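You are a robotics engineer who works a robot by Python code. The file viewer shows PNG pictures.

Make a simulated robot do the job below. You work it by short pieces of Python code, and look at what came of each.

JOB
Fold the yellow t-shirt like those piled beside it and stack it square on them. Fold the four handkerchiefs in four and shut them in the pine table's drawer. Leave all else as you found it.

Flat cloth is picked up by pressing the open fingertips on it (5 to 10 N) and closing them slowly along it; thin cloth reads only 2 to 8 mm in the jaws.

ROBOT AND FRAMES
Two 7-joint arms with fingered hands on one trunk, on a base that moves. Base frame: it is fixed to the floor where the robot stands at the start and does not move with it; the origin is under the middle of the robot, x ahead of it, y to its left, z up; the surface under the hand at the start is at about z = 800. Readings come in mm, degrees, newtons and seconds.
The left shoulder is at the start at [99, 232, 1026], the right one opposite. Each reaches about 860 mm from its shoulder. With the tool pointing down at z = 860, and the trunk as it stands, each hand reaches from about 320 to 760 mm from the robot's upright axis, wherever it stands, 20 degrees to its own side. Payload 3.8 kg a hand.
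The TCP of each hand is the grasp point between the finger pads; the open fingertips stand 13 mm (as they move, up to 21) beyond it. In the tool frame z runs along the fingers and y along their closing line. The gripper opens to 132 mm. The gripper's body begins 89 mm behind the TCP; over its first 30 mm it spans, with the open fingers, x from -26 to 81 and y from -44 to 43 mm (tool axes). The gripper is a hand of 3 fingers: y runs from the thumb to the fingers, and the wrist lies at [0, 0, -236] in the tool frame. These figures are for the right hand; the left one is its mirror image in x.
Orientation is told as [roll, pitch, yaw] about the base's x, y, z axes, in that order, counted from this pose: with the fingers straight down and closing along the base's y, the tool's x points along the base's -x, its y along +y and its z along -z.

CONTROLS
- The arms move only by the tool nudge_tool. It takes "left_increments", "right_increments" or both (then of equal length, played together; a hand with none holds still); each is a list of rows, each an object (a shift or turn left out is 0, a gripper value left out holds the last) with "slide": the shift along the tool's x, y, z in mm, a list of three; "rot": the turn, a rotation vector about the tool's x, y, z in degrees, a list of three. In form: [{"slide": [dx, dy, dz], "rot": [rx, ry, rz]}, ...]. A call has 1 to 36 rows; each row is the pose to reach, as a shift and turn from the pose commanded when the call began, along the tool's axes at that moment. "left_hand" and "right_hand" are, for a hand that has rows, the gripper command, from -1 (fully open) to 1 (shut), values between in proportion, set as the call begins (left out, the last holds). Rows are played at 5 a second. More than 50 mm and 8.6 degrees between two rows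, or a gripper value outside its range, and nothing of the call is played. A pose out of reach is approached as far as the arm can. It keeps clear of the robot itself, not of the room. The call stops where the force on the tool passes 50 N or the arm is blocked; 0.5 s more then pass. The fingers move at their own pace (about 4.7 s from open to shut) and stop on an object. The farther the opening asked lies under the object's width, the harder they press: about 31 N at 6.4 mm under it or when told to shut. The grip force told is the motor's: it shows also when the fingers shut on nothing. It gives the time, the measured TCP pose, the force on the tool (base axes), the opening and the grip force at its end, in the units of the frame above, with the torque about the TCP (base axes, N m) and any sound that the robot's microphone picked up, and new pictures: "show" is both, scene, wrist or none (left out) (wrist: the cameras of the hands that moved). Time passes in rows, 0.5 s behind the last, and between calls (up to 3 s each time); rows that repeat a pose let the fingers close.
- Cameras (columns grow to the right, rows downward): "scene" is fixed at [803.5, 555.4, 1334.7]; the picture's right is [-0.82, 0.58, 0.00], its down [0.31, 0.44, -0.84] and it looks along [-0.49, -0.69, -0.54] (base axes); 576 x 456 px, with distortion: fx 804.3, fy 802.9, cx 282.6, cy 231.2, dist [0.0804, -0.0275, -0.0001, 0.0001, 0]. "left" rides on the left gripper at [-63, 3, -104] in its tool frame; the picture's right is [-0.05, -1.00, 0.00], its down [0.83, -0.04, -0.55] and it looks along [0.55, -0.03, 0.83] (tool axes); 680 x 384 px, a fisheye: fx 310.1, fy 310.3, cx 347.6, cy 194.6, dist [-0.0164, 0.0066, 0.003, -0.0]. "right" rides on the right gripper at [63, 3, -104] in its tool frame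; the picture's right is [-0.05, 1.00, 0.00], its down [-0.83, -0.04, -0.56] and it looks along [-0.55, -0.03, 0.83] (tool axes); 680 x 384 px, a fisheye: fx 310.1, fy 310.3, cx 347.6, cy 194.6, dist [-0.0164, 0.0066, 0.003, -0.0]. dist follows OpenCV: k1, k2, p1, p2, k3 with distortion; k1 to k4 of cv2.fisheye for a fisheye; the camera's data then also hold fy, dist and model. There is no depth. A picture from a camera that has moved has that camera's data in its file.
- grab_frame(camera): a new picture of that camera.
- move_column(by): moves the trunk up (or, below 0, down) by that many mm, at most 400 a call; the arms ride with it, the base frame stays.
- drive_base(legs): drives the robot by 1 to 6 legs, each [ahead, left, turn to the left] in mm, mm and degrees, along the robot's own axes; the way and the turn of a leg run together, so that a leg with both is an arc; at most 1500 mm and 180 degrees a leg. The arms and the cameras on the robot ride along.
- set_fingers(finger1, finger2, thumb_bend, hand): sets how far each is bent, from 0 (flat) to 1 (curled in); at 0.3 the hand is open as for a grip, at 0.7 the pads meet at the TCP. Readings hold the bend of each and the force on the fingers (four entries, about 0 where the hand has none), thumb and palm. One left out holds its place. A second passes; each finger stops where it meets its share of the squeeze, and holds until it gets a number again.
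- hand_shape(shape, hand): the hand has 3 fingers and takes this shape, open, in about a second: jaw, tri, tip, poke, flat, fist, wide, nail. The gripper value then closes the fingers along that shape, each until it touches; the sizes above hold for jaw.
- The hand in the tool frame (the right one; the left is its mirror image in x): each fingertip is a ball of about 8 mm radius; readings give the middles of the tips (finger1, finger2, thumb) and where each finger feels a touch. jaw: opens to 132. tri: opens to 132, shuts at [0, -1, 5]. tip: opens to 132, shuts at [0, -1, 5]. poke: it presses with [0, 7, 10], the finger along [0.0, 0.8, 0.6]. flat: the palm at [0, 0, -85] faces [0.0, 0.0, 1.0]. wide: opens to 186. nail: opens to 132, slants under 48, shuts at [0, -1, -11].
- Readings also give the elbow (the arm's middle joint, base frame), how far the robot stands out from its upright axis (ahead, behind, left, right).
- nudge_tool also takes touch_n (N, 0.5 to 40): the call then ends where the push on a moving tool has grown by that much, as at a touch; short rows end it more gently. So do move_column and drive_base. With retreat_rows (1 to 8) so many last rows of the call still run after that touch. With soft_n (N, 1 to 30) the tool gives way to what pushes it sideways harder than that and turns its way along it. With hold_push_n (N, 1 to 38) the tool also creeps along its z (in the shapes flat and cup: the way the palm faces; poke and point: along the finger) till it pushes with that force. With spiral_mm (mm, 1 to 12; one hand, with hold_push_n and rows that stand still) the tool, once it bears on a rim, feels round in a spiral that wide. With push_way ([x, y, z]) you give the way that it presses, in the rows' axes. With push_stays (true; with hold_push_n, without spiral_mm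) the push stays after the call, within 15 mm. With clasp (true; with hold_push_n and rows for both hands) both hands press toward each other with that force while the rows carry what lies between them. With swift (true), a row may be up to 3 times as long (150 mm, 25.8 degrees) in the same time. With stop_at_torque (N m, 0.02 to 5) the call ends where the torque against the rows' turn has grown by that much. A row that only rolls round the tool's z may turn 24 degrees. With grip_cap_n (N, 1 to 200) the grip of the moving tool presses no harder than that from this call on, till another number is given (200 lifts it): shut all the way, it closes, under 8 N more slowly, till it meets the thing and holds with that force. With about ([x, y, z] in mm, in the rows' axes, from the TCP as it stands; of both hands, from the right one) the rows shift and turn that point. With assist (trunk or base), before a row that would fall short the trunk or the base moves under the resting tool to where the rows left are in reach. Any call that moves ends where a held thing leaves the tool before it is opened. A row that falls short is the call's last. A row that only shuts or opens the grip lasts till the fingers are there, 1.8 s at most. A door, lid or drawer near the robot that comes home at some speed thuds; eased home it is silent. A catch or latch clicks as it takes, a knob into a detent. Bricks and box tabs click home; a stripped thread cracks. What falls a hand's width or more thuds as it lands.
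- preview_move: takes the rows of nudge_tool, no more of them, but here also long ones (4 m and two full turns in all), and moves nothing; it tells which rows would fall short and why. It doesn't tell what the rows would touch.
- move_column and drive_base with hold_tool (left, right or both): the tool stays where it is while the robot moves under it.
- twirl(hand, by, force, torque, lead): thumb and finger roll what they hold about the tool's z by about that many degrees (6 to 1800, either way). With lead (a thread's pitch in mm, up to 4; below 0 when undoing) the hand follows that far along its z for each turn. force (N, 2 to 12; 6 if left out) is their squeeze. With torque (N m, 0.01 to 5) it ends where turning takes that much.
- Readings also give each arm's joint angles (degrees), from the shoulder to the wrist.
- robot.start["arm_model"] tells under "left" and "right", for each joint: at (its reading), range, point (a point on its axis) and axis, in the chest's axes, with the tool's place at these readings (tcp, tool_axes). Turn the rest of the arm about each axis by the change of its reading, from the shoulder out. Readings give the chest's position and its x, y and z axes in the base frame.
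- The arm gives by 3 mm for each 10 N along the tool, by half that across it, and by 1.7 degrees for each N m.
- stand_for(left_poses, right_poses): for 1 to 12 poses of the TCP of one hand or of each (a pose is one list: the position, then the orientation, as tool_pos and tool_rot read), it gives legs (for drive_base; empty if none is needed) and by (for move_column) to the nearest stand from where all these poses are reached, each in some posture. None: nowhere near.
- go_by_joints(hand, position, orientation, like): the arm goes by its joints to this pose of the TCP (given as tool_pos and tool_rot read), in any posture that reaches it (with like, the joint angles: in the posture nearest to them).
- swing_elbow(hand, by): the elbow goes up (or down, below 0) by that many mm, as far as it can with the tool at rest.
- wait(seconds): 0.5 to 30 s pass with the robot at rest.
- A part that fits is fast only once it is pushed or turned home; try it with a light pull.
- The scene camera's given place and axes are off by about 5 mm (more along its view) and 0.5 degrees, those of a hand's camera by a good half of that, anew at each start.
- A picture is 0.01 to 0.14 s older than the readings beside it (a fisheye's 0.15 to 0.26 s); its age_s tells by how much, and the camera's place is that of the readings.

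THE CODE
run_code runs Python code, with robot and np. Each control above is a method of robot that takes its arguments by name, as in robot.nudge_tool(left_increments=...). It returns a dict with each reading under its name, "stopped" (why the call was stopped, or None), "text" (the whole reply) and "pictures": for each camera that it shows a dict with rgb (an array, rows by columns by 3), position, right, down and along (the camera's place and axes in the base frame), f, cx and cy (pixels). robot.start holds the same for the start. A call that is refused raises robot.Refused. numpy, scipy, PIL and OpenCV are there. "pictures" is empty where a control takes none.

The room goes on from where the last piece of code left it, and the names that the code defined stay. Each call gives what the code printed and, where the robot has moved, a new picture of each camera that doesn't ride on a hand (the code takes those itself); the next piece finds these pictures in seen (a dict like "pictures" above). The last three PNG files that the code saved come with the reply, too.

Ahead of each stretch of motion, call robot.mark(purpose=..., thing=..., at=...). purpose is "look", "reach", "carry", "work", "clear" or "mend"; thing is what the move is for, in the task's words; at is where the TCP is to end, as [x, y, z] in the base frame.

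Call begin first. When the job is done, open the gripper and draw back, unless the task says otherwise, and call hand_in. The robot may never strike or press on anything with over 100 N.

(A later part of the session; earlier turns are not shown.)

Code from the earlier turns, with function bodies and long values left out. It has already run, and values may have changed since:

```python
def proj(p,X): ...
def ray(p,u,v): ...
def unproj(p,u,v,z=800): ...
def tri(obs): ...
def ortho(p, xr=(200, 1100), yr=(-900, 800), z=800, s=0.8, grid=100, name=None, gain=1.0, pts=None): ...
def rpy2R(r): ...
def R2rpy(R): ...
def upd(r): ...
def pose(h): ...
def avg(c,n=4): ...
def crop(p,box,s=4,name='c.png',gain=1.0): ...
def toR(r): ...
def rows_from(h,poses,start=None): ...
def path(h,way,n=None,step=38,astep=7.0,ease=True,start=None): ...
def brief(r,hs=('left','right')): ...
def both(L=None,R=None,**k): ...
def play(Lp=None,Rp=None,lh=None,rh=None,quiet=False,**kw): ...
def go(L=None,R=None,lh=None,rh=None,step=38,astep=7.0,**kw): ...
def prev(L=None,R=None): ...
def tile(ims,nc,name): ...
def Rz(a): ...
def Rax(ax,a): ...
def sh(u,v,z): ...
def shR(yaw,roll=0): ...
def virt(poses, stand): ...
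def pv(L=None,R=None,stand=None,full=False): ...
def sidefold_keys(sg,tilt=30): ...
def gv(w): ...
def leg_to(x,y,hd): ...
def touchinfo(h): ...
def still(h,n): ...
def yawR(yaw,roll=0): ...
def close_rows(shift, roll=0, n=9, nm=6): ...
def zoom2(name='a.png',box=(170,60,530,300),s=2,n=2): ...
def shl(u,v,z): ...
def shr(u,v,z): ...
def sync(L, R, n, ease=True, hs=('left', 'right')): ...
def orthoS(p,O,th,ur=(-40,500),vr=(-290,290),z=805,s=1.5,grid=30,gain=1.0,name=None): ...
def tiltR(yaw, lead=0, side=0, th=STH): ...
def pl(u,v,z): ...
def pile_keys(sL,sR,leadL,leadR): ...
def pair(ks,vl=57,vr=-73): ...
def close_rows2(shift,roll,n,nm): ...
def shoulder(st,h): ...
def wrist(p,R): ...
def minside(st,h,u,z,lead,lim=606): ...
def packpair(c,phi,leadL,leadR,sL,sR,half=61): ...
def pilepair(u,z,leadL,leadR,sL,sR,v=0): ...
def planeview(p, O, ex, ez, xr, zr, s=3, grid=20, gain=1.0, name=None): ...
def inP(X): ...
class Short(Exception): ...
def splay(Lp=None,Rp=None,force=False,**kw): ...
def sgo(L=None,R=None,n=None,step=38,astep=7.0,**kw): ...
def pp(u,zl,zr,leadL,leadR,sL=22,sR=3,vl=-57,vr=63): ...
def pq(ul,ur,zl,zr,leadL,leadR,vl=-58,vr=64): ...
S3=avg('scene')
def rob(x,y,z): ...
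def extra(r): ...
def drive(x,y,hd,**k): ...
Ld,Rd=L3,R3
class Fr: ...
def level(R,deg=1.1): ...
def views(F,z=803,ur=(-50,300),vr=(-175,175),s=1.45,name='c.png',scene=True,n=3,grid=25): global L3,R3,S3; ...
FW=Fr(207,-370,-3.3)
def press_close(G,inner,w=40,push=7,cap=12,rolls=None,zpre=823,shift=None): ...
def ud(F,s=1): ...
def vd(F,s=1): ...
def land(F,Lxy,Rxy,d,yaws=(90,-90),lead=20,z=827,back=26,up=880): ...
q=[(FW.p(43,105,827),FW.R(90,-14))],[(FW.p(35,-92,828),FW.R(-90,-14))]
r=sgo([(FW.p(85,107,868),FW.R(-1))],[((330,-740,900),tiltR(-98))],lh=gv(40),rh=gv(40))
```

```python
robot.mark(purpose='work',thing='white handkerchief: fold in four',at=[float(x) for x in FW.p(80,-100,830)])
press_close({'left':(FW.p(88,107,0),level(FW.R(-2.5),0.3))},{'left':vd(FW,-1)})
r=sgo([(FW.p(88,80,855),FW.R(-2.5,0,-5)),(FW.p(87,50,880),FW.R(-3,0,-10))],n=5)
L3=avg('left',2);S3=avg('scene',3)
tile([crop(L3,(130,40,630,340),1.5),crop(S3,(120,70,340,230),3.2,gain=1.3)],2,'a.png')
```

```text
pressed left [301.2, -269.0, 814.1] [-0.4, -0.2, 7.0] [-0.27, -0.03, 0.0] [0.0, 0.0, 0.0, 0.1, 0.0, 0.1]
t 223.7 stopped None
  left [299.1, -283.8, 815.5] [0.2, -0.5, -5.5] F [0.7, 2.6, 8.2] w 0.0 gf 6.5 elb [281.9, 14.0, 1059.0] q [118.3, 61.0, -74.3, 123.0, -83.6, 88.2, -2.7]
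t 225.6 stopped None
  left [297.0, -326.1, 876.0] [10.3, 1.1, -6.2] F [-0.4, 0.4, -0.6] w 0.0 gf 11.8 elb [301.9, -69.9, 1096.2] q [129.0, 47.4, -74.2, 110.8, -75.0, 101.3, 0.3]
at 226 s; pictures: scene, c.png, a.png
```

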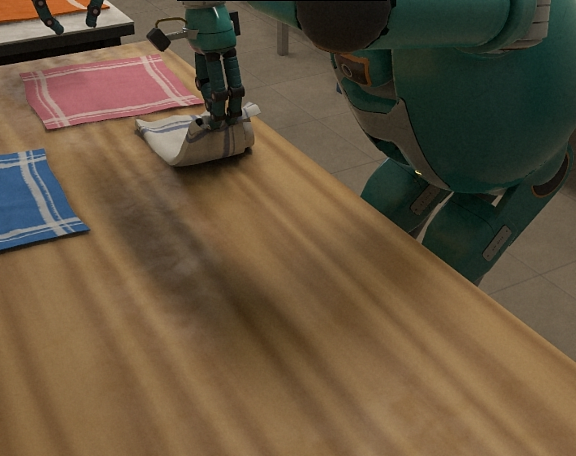

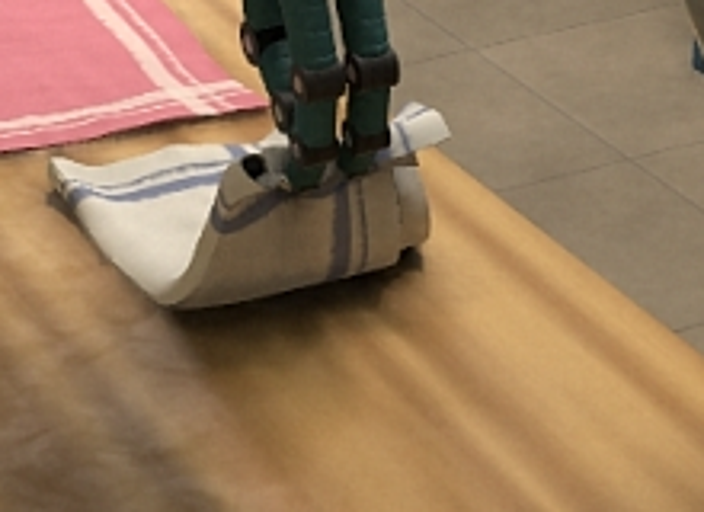

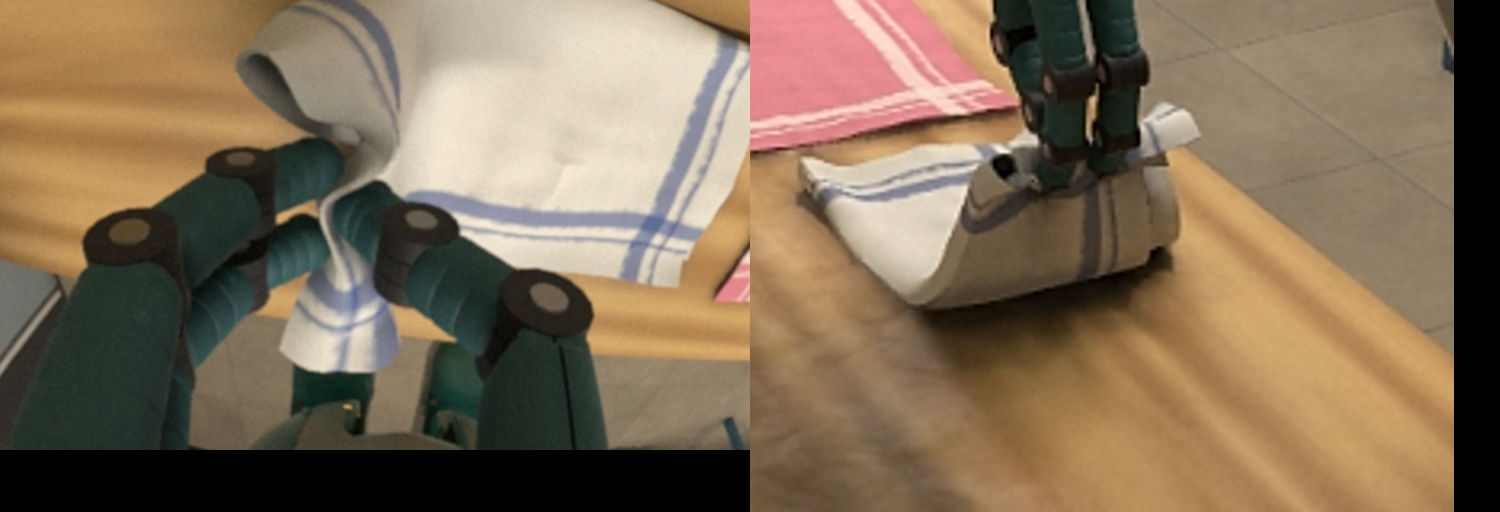

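```python
r=sgo([(FW.p(85,2,893),FW.R(-3.5,0,-17)),(FW.p(82,-55,874),FW.R(-4,0,-25))],n=6)
L3=avg('left',2);S3=avg('scene',3)
tile([orthoS(L3,FW.O,FW.th,ur=(-20,200),vr=(-175,75),z=805,s=2.4,grid=25),crop(S3,(120,70,340,230),3.2,'a.png',gain=1.3)],2,'a.png')
```

```text
t 227.2 stopped None
  left [285.0, -429.3, 874.3] [24.8, 1.5, -7.1] F [-0.6, 0.8, -0.7] w 0.0 gf 12.2 elb [271.2, -235.0, 1142.1] q [145.0, 20.2, -91.9, 83.9, -65.5, 102.2, -3.5]
at 227 s; pictures: scene, a.png
```

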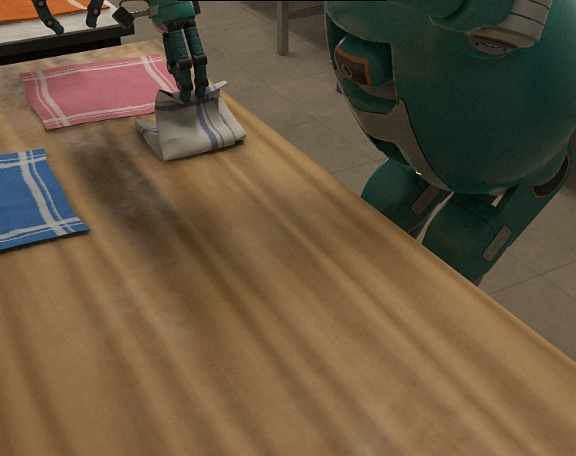

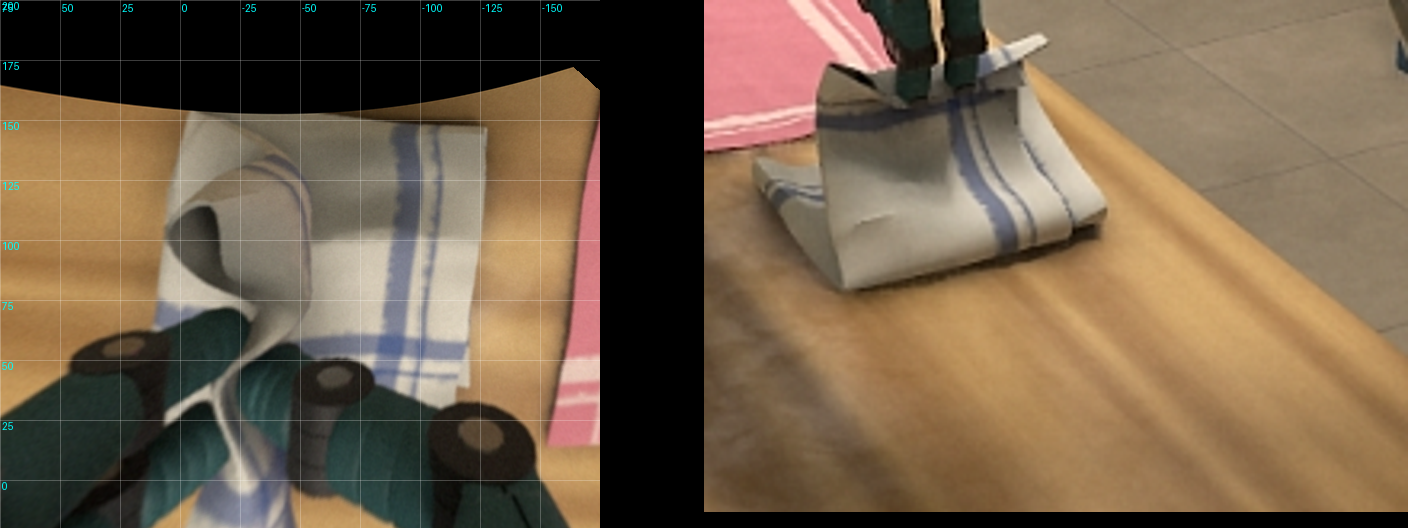

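```python
def land1(h,F,xy,d,yaw,lead=30,z=831,back=28,up=885,w=24):
    """one hand, travelling along d*v"""
    def run(ks,n,**kw):
        W=[(F.p(xy[0],xy[1]+d*dv,zz),F.R(yaw,0,d*a)) for dv,zz,a in ks]
        return sgo(W if h=='left' else None,W if h=='right' else None,n=n,quiet=True,**kw)
    run([(-10,z+16,lead),(0,z,lead)],5)
    run([(3,z+2,lead-6)],5,**{h[0]+'h':gv(w)})
    r=run([(back*0.6,z+5,lead*0.45),(back,z+14,lead*0.2),(back,up,0)],8); brief(r,[h])
land1('left',FW,(82,-97),-1,-4.5)
L3=avg('left',3);S3=avg('scene',3)
tile([orthoS(L3,FW.O,FW.th,ur=(-20,200),vr=(-175,75),z=808,s=2.4,grid=25),crop(S3,(110,70,290,190),4.4,'a.png',gain=1.3)],2,'a.png')
```

```text
t 232.1 stopped None
  left [281.6, -499.8, 884.7] [-0.2, 0.1, -7.9] F [-0.1, 0.1, -0.2] w 25.4 gf 0.1 elb [279.9, -200.8, 1147.9] q [143.9, 26.3, -86.4, 88.7, -67.0, 82.5, -3.0]
at 232 s; pictures: scene, a.png
```

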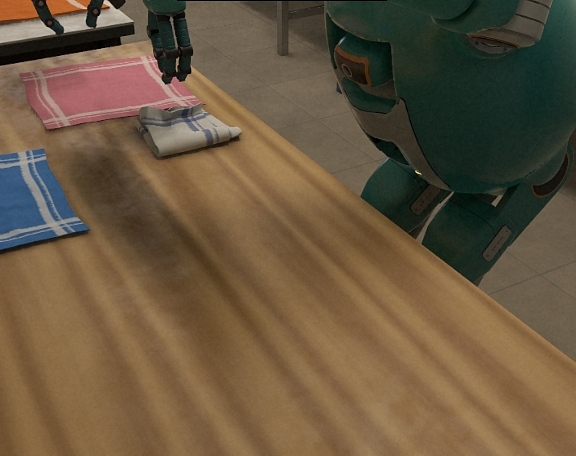

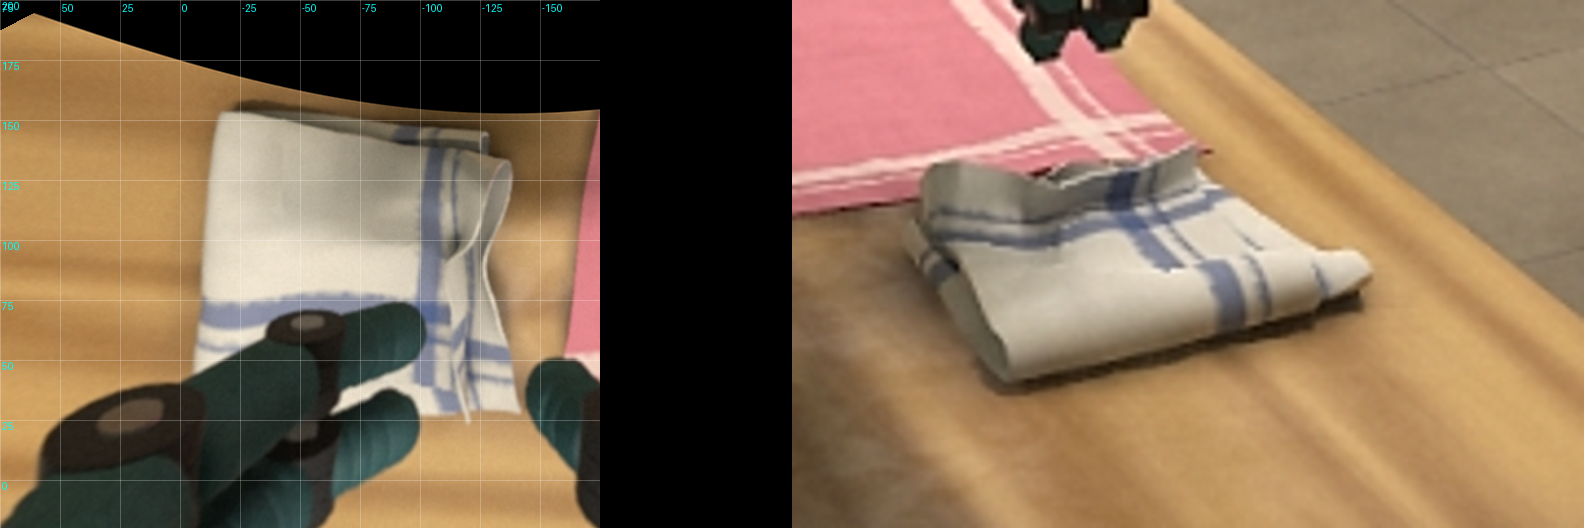

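```python
FP=Fr(190,-646,-10.5)
robot.mark(purpose='reach',thing='pink handkerchief, far corners',at=[float(x) for x in FP.p(236,103,880)])
r=drive(-138,-585,-10)
r=sgo([(FP.p(236,103,880),FP.R(90))],[(FP.p(236,-103,880),FP.R(-90))],lh=gv(40),rh=gv(40))
views(FP)
```

```text
t 235.0 stopped None
  left [251.4, -776.0, 884.9] [-0.1, 0.1, -13.5] F [0.0, 0.4, -0.4] w 25.4 gf 0.0 elb [278.9, -478.9, 1148.1] q [143.9, 26.4, -86.4, 88.8, -66.9, 82.6, -3.0]
  right [276.5, -1020.1, 901.3] [0.0, -0.4, -103.5] F [0.0, 0.3, -0.1] w 40.6 gf 0.1 elb [4.8, -1136.0, 1097.0] q [116.2, 96.6, -70.1, 106.5, 105.4, -96.5, 42.3]
['robot x, y, heading: [-140.1, -582.5, -9.8]', 'stands out: [550.0, 290.0, 300.0, 590.0]']
t 238.6 stopped None
  left [440.5, -588.3, 879.7] [0.1, -0.2, 79.6] F [0.3, 0.1, -0.1] w 40.3 gf 0.1 elb [294.0, -330.9, 1151.2] q [141.5, 52.7, -101.2, 84.1, -65.0, 81.1, 55.1]
  right [402.7, -790.8, 879.6] [-0.1, -0.2, -100.5] F [-0.1, 0.1, 0.0] w 40.6 gf 0.1 elb [192.9, -999.0, 1075.9] q [123.2, 54.1, -72.1, 85.9, 98.6, -97.2, 61.0]
at 239 s; pictures: scene, c.png
```

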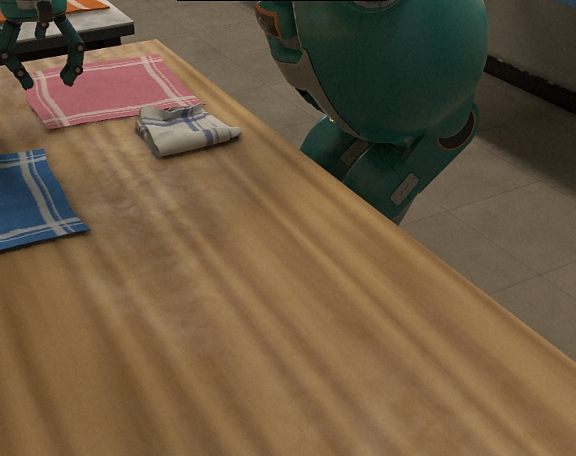

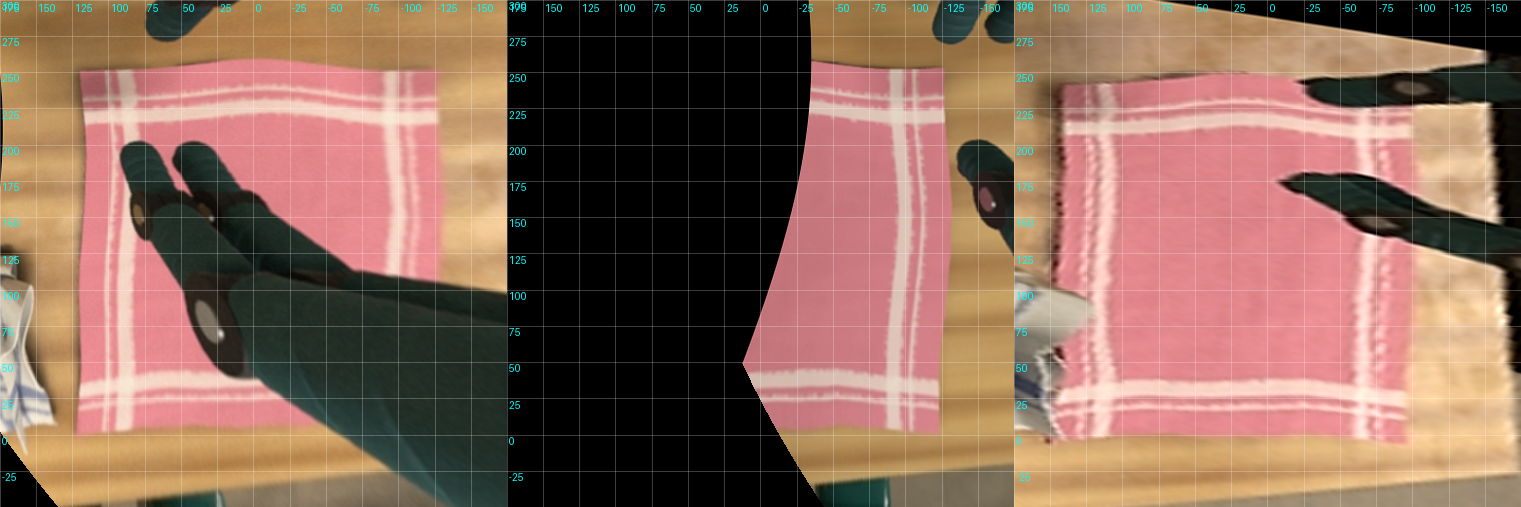

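```python
def close_rows2(shift,roll,n,nm):
    return [{'slide':[0,float(shift*min(1,(i+2)/nm)),0],'rot':[float(roll*min(1,(i+1.5)/nm)),0,0]} for i in range(n)]
robot.mark(purpose='work',thing='pink handkerchief: pinch the far corners',at=[float(x) for x in FP.p(223,96,815)])
press_close({'left':(FP.p(239,96,0),level(FP.R(90),0.8)),'right':(FP.p(241,-101,0),level(FP.R(-90),0.5))},{'left':ud(FP,-1),'right':ud(FP,-1)})
robot.mark(purpose='work',thing='pink handkerchief: fold in half',at=[float(x) for x in FP.p(34,96,828)])
ks=[(211,848,-3),(183,878,-7),(135,891,-11),(84,874,-14)]
r=sgo([(FP.p(u,96,z),FP.R(90,a)) for u,z,a in ks],[(FP.p(u+1,-101,z+1),FP.R(-90,a)) for u,z,a in ks],n=12)
views(FP,ur=(-50,200))
```

```text
pressed left [442.2, -595.1, 814.9] [-0.2, 1.0, 7.3] [0.07, 0.12, -0.02] [0.1, 0.1, 0.0, 0.0, 0.7, 0.1]
 pressed right [408.2, -788.9, 815.9] [-0.2, -0.9, 7.4] [0.01, 0.09, 0.04] [0.1, 1.1, 0.0, 0.0, 0.1, 0.0]
t 243.6 stopped None
  left [426.7, -593.3, 816.3] [0.4, 0.1, 79.4] F [-1.0, 0.4, 9.1] w 0.0 gf 0.0 elb [303.1, -332.9, 1127.0] q [137.6, 51.7, -104.1, 88.9, -68.1, 73.4, 58.8]
  right [393.5, -785.5, 817.3] [0.7, 0.1, -100.6] F [1.6, 0.2, 5.9] w 0.0 gf 8.7 elb [192.0, -1008.1, 1047.9] q [118.3, 54.7, -75.1, 91.6, 94.7, -90.0, 64.3]
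t 246.8 stopped None
  left [290.2, -565.7, 870.3] [-13.5, 0.3, 79.4] F [-0.3, -1.1, -0.3] w 0.0 gf 12.4 elb [254.1, -272.2, 1197.1] q [153.3, 64.2, -104.3, 131.8, -81.1, 68.7, 93.9]
  right [255.2, -761.8, 872.2] [13.8, 0.0, -100.5] F [0.5, 1.7, 0.4] w 0.0 gf 12.0 elb [153.0, -1047.0, 1093.1] q [124.3, 65.6, -70.0, 133.0, 92.6, -91.7, 96.8]
at 247 s; pictures: scene, c.png
```

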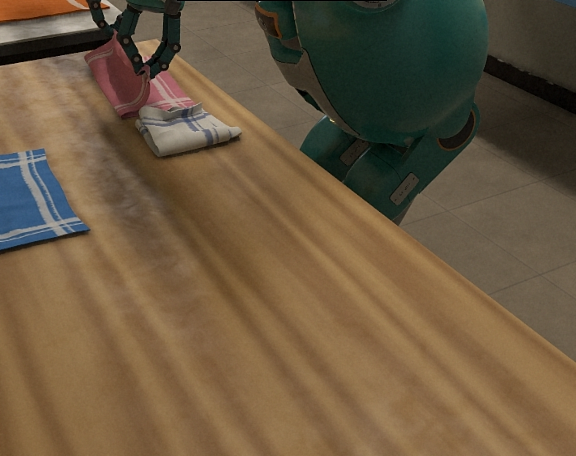

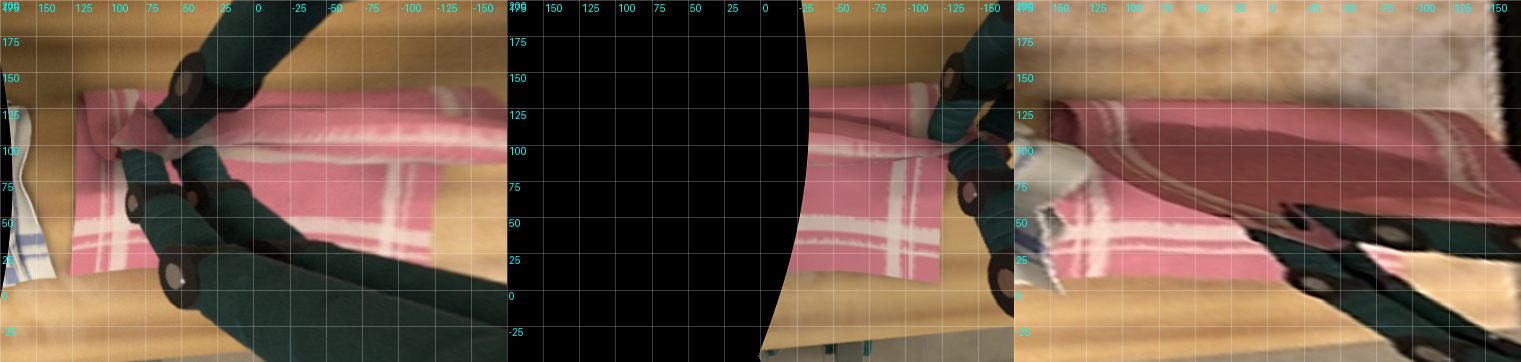

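```python
def smooth(F,Lxy,Rxy,yaws=(90,-90),w0=72,w1=100,up=875):
    def W(xy,yaw,z,lv=1.1): return (F.p(xy[0],xy[1],z),level(F.R(yaw),lv))
    r=sgo([W(Lxy,yaws[0],850,0),W(Lxy,yaws[0],817.5)],[W(Rxy,yaws[1],851,0),W(Rxy,yaws[1],819)],n=9,lh=gv(w0),rh=gv(w0),quiet=True)
    r=upd(robot.nudge_tool(left_increments=still('left',3),right_increments=still('right',3),hold_push_n=4))
    r=upd(robot.nudge_tool(left_increments=still('left',6),right_increments=still('right',6),hold_push_n=3,left_hand=gv(w1),right_hand=gv(w1))); brief(r)
    r=sgo([W(Lxy,yaws[0],up,0)],[W(Rxy,yaws[1],up,0)],n=3,quiet=True)
land(FP,(42,102),(38,-97),-1,lead=14,up=858)
views(FP,ur=(-50,200),z=805,name='b.png')
```

```text
t 252.3 stopped None
  left [224.1, -548.6, 858.5] [-0.1, 0.4, 79.4] F [0.1, 0.3, -0.3] w 23.2 gf 0.0 elb [256.0, -265.0, 1188.2] q [151.1, 65.6, -101.7, 134.9, -68.4, 69.2, 91.5]
  right [183.7, -743.0, 859.0] [0.0, -0.1, -100.6] F [-0.1, 0.0, 0.0] w 26.0 gf 0.1 elb [159.9, -1041.1, 1085.8] q [123.2, 63.7, -68.5, 135.9, 105.8, -90.3, 101.5]
at 252 s; pictures: scene, b.png
```

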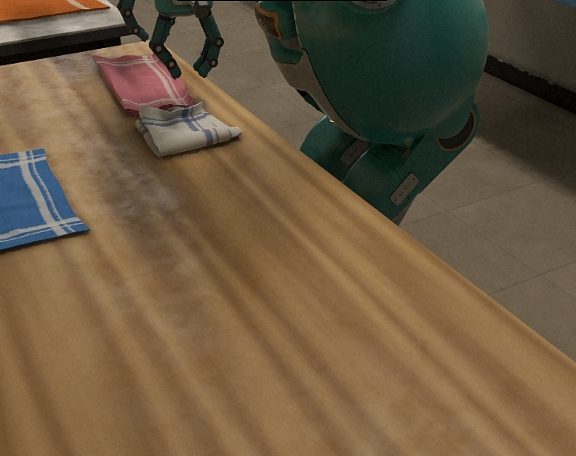

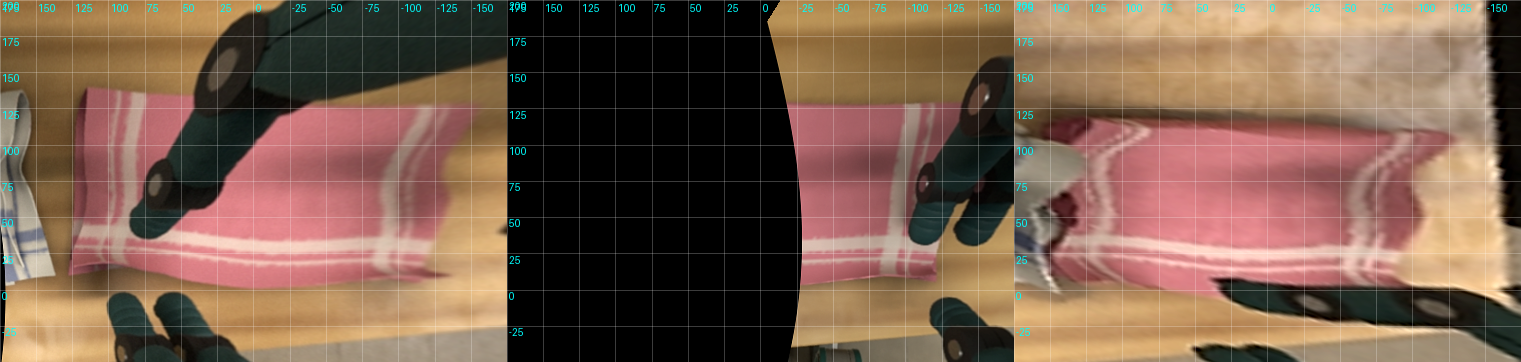

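```python
def smooth(F,Lxy,Rxy,yaws=(90,-90),w0=72,w1=100,up=865,move=(0,0)):
    def W(xy,yaw,z,lv=1.1): return (F.p(xy[0],xy[1],z),level(F.R(yaw),lv))
    r=sgo([W(Lxy,yaws[0],848,0),W(Lxy,yaws[0],816.5)],[W(Rxy,yaws[1],849,0),W(Rxy,yaws[1],818)],n=9,lh=gv(w0),rh=gv(w0),quiet=True)
    r=upd(robot.nudge_tool(left_increments=still('left',2),right_increments=still('right',2),hold_push_n=4))
    m=Rz(F.th)@np.array([move[0],move[1],0.]); a={}
    for h in('left','right'):
        d=pose(h)[1].T@m; a[h+'_increments']=[{'slide':[float(x) for x in d*min(1,(i+1)/6)*[1,1,0]],'rot':[0,0,0]} for i in range(6)]
    r=upd(robot.nudge_tool(**a,hold_push_n=3,left_hand=gv(w1),right_hand=gv(w1))); brief(r)
robot.mark(purpose='work',thing='pink handkerchief: smooth the fold',at=[float(x) for x in FP.p(70,60,816)])
smooth(FP,(70,85),(64,-80),move=(0,-24))
robot.mark(purpose='reach',thing='pink handkerchief, left end',at=[float(x) for x in FP.p(80,86,815)])
r=sgo([(FP.p(70,61,862),FP.R(85)),(FP.p(80,86,868),FP.R(-1))],[(FP.p(64,-104,865),FP.R(-90)),(FP.p(130,-370,930),FP.R(-90))],lh=gv(40),rh=gv(40))
views(FP,ur=(-20,200),vr=(-200,150),z=805,scene=True,s=1.5)
```

```text
t 257.0 stopped None
  left [269.8, -599.0, 813.9] [0.6, -0.1, 79.9] F [0.9, 0.5, 3.1] w 101.1 gf 0.0 elb [288.1, -322.1, 1160.0] q [144.1, 54.4, -103.6, 121.1, -72.6, 66.9, 88.6]
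  right [234.5, -758.6, 815.4] [1.1, 0.1, -100.6] F [0.0, 1.4, 4.1] w 99.8 gf 0.1 elb [158.9, -1049.1, 1059.0] q [117.6, 64.1, -73.3, 129.1, 96.2, -87.7, 92.5]
t 260.7 stopped None
  left [284.9, -575.7, 866.7] [0.0, 0.7, -11.8] F [0.1, 0.5, -0.2] w 38.4 gf 0.0 elb [284.1, -280.0, 1144.8] q [138.8, 61.8, -89.8, 120.1, -70.2, 80.1, -7.2]
  right [250.1, -1035.3, 928.3] [0.1, -0.1, -100.5] F [0.1, 0.0, 0.1] w 39.4 gf 0.1 elb [-21.9, -1142.1, 1102.0] q [113.2, 101.3, -63.0, 108.0, 107.9, -100.5, 37.5]
at 261 s; pictures: scene, c.png
```

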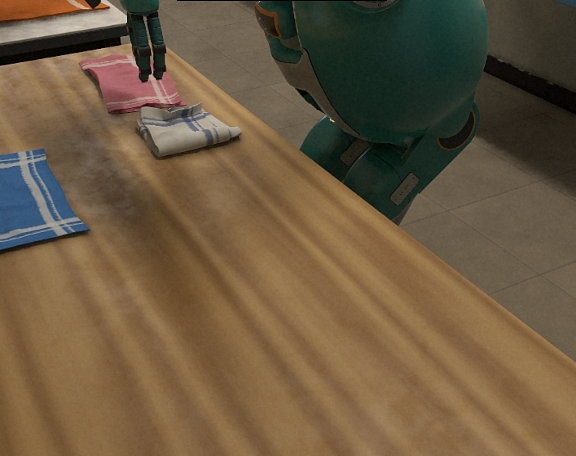

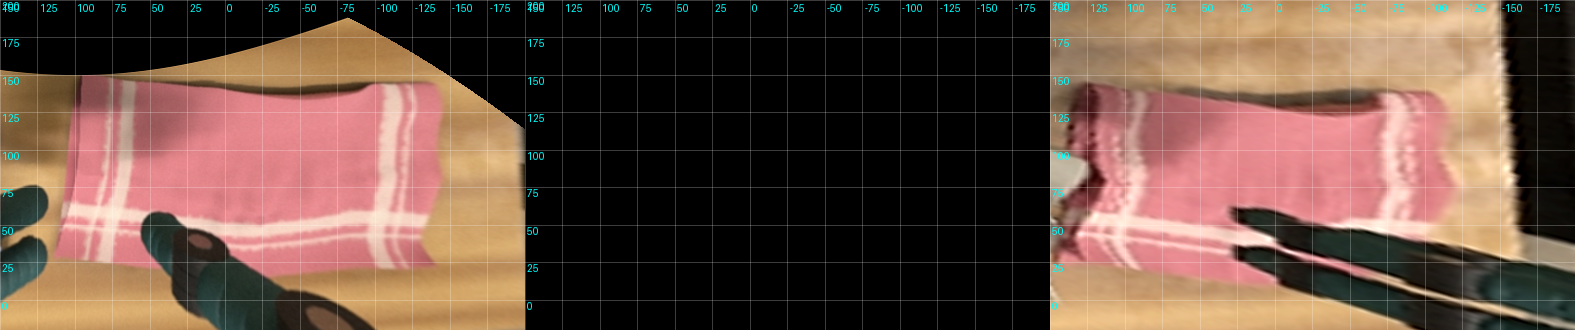

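```python
def fold2(h,F,g,yaw0,e,yaw1,d,thing,check=True):
    """one-handed fold along d*v: g = edge point to pinch, e = edge point to meet"""
    robot.mark(purpose='work',thing=thing+': fold in four',at=[float(x) for x in F.p(e[0],e[1]-d*36,830)])
    Rg=F.R(yaw0); thumb_inner=np.dot(Rg[:,1],vd(F,d))<0
    press_close({h:(F.p(g[0],g[1]+d*14,0),level(Rg,0.0 if thumb_inner else 2.0))},{h:vd(F,d)})
    v0=g[1]+d*30; v1=e[1]-d*36
    ks=[(0.06,853,4),(0.22,879,10),(0.48,892,17),(0.77,874,25)]
    W=[(F.p(g[0]+(e[0]-g[0])*t,v0+(v1-v0)*t,z),F.R(yaw0+(yaw1-yaw0)*t,0,d*a)) for t,z,a in ks]
    return sgo(W if h=='left' else None,W if h=='right' else None,n=11)
fold2('left',FP,(88,105),-5,(84,-138),-3,-1,'pink handkerchief')
L3=avg('left',2);S3=avg('scene',3)
tile([orthoS(L3,FP.O,FP.th,ur=(-20,200),vr=(-200,50),z=805,s=2.4,grid=25),crop(S3,(50,20,250,150),4,'a.png',gain=1.3)],2,'a.png')
```

```text
pressed left [292.7, -573.5, 814.0] [-1.6, 0.9, 8.6] [-0.05, 0.02, 0.01] [1.7, 2.6, 0.0, 0.0, 0.1, 0.0]
t 265.6 stopped None
  left [289.1, -587.9, 815.0] [-0.2, -0.3, -15.4] F [0.2, 1.6, 8.3] w 0.0 gf 4.6 elb [299.0, -294.9, 1116.2] q [132.9, 58.2, -91.6, 120.3, -78.4, 75.9, -7.5]
t 268.6 stopped None
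  left [261.9, -721.7, 870.6] [25.2, 1.6, -13.8] F [-0.5, 0.8, -0.8] w 0.0 gf 12.2 elb [259.0, -528.3, 1141.2] q [145.6, 17.1, -93.2, 80.0, -65.2, 101.8, -5.9]
at 269 s; pictures: scene, a.png
```

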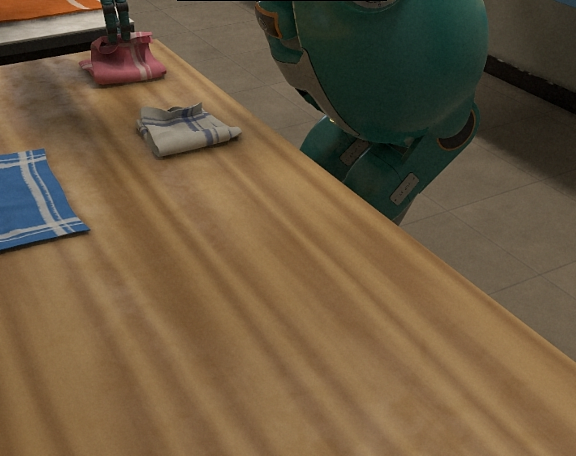

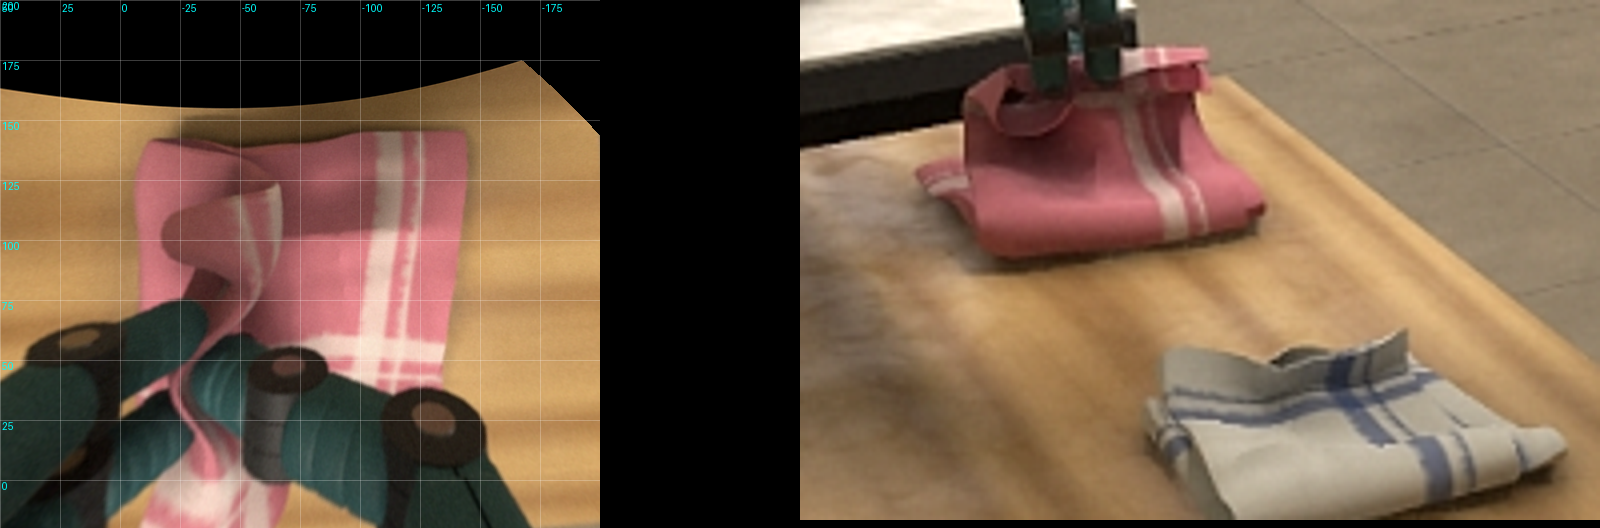

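```python
land1('left',FP,(87,-103),-1,-4)
L3=avg('left',3);S3=avg('scene',3)
tile([orthoS(L3,FP.O,FP.th,ur=(-20,200),vr=(-200,50),z=808,s=2.4,grid=25),crop(S3,(50,20,250,150),4,'a.png',gain=1.3)],2,'a.png')
```

```text
t 274.1 stopped None
  left [252.0, -791.0, 885.1] [0.2, 0.1, -14.4] F [0.0, 0.2, -0.2] w 25.1 gf 0.1 elb [276.1, -493.9, 1142.0] q [143.4, 23.5, -85.5, 84.8, -67.6, 84.1, -4.6]
at 274 s; pictures: scene, a.png
```

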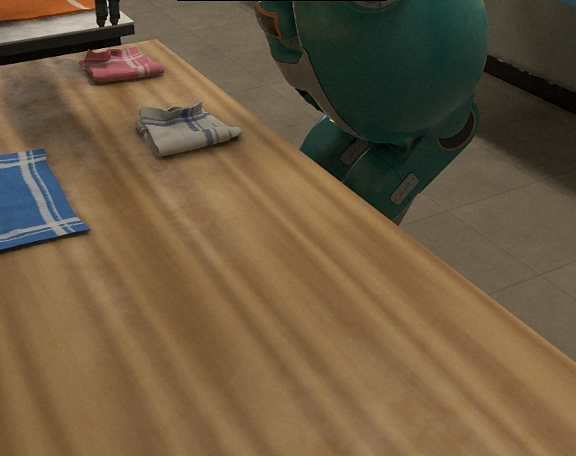

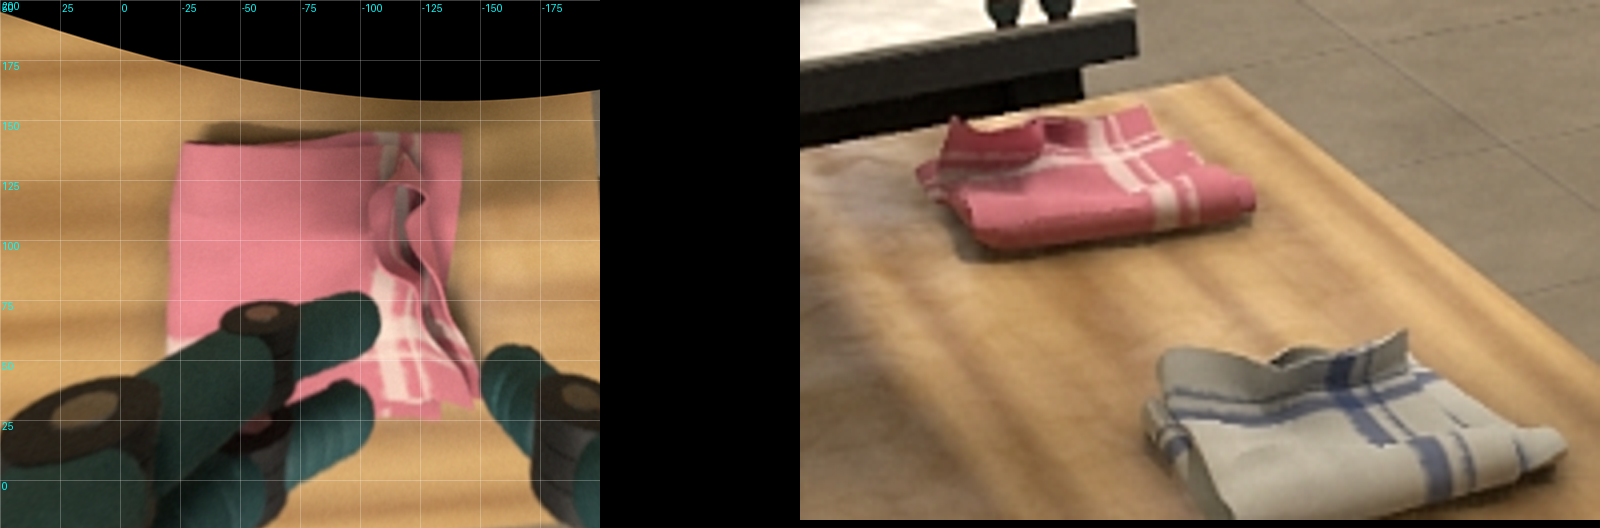

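```python
def smooth1(h,F,xy,yaw,w0=44,w1=90,z=820,up=868,push=3,lv=1.1,n=7):
    def go1(W,**k): return sgo(W if h=='left' else None,W if h=='right' else None,quiet=True,**k)
    R=level(F.R(yaw),lv)
    go1([(F.p(xy[0],xy[1],z+34),R),(F.p(xy[0],xy[1],z),R)],n=n,**{h[0]+'h':gv(w0)})
    r=upd(robot.nudge_tool(**{h+'_increments':still(h,2)},hold_push_n=push+1))
    r=upd(robot.nudge_tool(**{h+'_increments':still(h,int((w1-w0)/5.6)+1),h+'_hand':gv(w1)},hold_push_n=push)); brief(r,[h])
    go1([(F.p(xy[0],xy[1],up),R)],n=3)
robot.mark(purpose='work',thing='pink handkerchief: smooth the corner',at=[float(x) for x in FP.p(110,-70,818)])
smooth1('left',FP,(110,-68),-3,w0=40,w1=84)
L3=avg('left',3);S3=avg('scene',3)
tile([orthoS(L3,FP.O,FP.th,ur=(-20,200),vr=(-200,50),z=808,s=2.4,grid=25),crop(S3,(50,20,250,150),4,'a.png',gain=1.3)],2,'a.png')
```

```text
t 279.0 stopped None
  left [284.9, -733.5, 815.1] [0.6, 0.1, -13.5] F [0.1, -0.2, 2.7] w 84.3 gf 0.1 elb [304.1, -443.0, 1106.0] q [135.3, 31.9, -89.8, 95.0, -75.1, 78.6, -4.2]
at 280 s; pictures: scene, a.png
```

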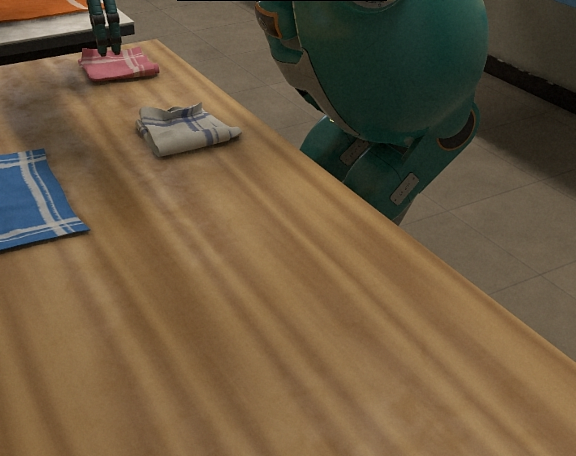

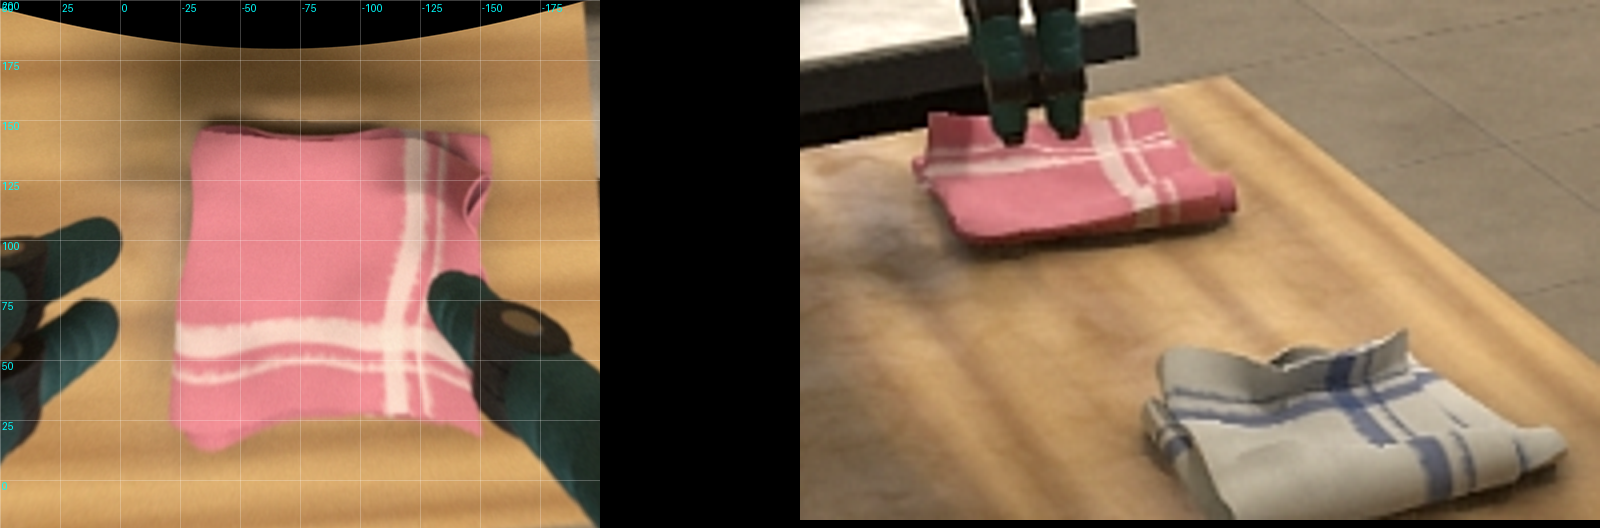

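```python
def torob(p,st):
    q=dict(p); M=Rz(-st[2]); q['position']=M@(p['position']-np.array([st[0],st[1],0]))
    for k in('right','down','along'): q[k]=M@p[k]
    return q
stA,stB,stC=(-219.1,-306.3,-6.3),(-123.9,-346.2,-4.1),(-140.1,-582.5,-9.8)
cA,cB,cC=[torob(S3,s) for s in(stA,stB,stC)]; cR=torob(Rd,stA)
for nm,a,b,c in [('L plate',(549,240),(496,243),(405,188)),('R plate',(483,192),(425,203),(354,152)),('belly tip',(477,170),(417,173),(331,120)),('lens',(409,66),(349,72),(266,17))]:
    X,e=tri([(cA,*a),(cB,*b),(cC,*c)]); print(nm,X.round(),np.round(e))
print('R knee',tri([(cA,405,220),(cR,292/2,105/2)]))
print('foot',unproj(cR,475/2,58/2,40).round())
for uv in [(160,200),(165,120),(230,130),(290,105),(360,88),(405,85)]:
    d=ray(cR,uv[0]/2,uv[1]/2); print(uv,[ (cR['position']+d*(y-cR['position'][1])/d[1]).round() for y in (-90,-60)])
print(cR['position'])
```

```text
L plate [-63. 157. 553.] [4. 1. 3.]
R plate [-34.   7. 572.] [7. 7. 1.]
belly tip [ 70.  91. 697.] [5. 4. 2.]
lens [170.  20. 874.] [ 6.  4. 10.]
R knee (array([ 53.65477635, -94.71844164, 488.85109044]), [np.float64(2.1503616994901344), np.float64(2.150361699490031)])
foot [116. -96.  40.]
(160, 200) [array([ 474.,  -90., 1077.]), array([ 796.,  -60., 1355.])]
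(165, 120) [array([ 502.,  -90., 1103.]), array([-93., -60., 549.])]
(230, 130) [array([ 434.,  -90., 1030.]), array([2023.,  -60., 2813.])]
(290, 105) [array([395., -90., 964.]), array([3259.,  -60., 4891.])]
(360, 88) [array([ 444.,  -90., 1017.]), array([1719.,  -60., 3245.])]
(405, 85) [array([ 467.,  -90., 1052.]), array([ 994.,  -60., 2139.])]
[ 483.59459237  -89.0709842  1085.7       ]
at 280 s; pictures: none, as the robot has not moved
```

```python
robot.mark(purpose='reach',thing='green handkerchief, two neighbouring corners',at=[530,-650,900])
r=drive(-45,-665,-8)
r=sgo([((545,-640,905),tiltR(80))],[((555,-800,905),tiltR(-20))],lh=gv(40),rh=gv(40))
L3=avg('left',4);R3=avg('right',4)
tile([ortho(p,xr=(460,760),yr=(-890,-570),z=806,s=2.3,grid=25,gain=g) for p,g in((L3,1.1),(R3,1.4))],2,'c.png')
crop(L3,(0,0,680,384),2,'a.png',1.2);crop(R3,(0,0,680,384),2,'b.png',1.5)
```

```text
t 284.2 stopped stopped in leg 1: the robot was blocked (the scanner: something stands in the base's way); the commanded pose is now the measured one
  left [342.8, -775.2, 866.7] [1.3, 0.0, -12.6] F [-0.2, 0.4, -0.1] w 84.3 gf 0.1 elb [350.0, -483.0, 1131.1] q [139.4, 32.9, -86.5, 93.2, -70.9, 84.0, -5.6]
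  right [312.4, -1077.5, 928.4] [0.1, -0.1, -99.6] F [-0.1, 0.3, 0.2] w 39.4 gf 0.0 elb [42.1, -1187.9, 1100.9] q [113.2, 101.3, -62.9, 107.9, 108.0, -100.5, 37.5]
['robot x, y, heading: [-84.2, -636.0, -8.7]', 'stands out: [530.0, 290.0, 300.0, 600.0]', 'stops so far: 1', "stopped in leg 1: the robot was blocked (the scanner: something stands in the base's way); the commanded pose is now the measured one"]
t 287.9 stopped None
  left [544.6, -639.3, 904.9] [0.2, 0.1, 79.7] F [0.0, 0.1, -0.2] w 40.0 gf 0.1 elb [354.1, -410.0, 1138.0] q [139.3, 45.9, -96.7, 65.5, -65.5, 88.4, 45.0]
  right [554.9, -800.1, 905.0] [0.0, 0.2, -19.8] F [-0.5, 0.2, -0.1] w 39.4 gf 0.1 elb [294.0, -931.0, 1077.0] q [128.0, 33.5, -68.6, 46.0, 90.5, -102.5, -37.7]
at 288 s; pictures: scene, c.png, a.png, b.png
```

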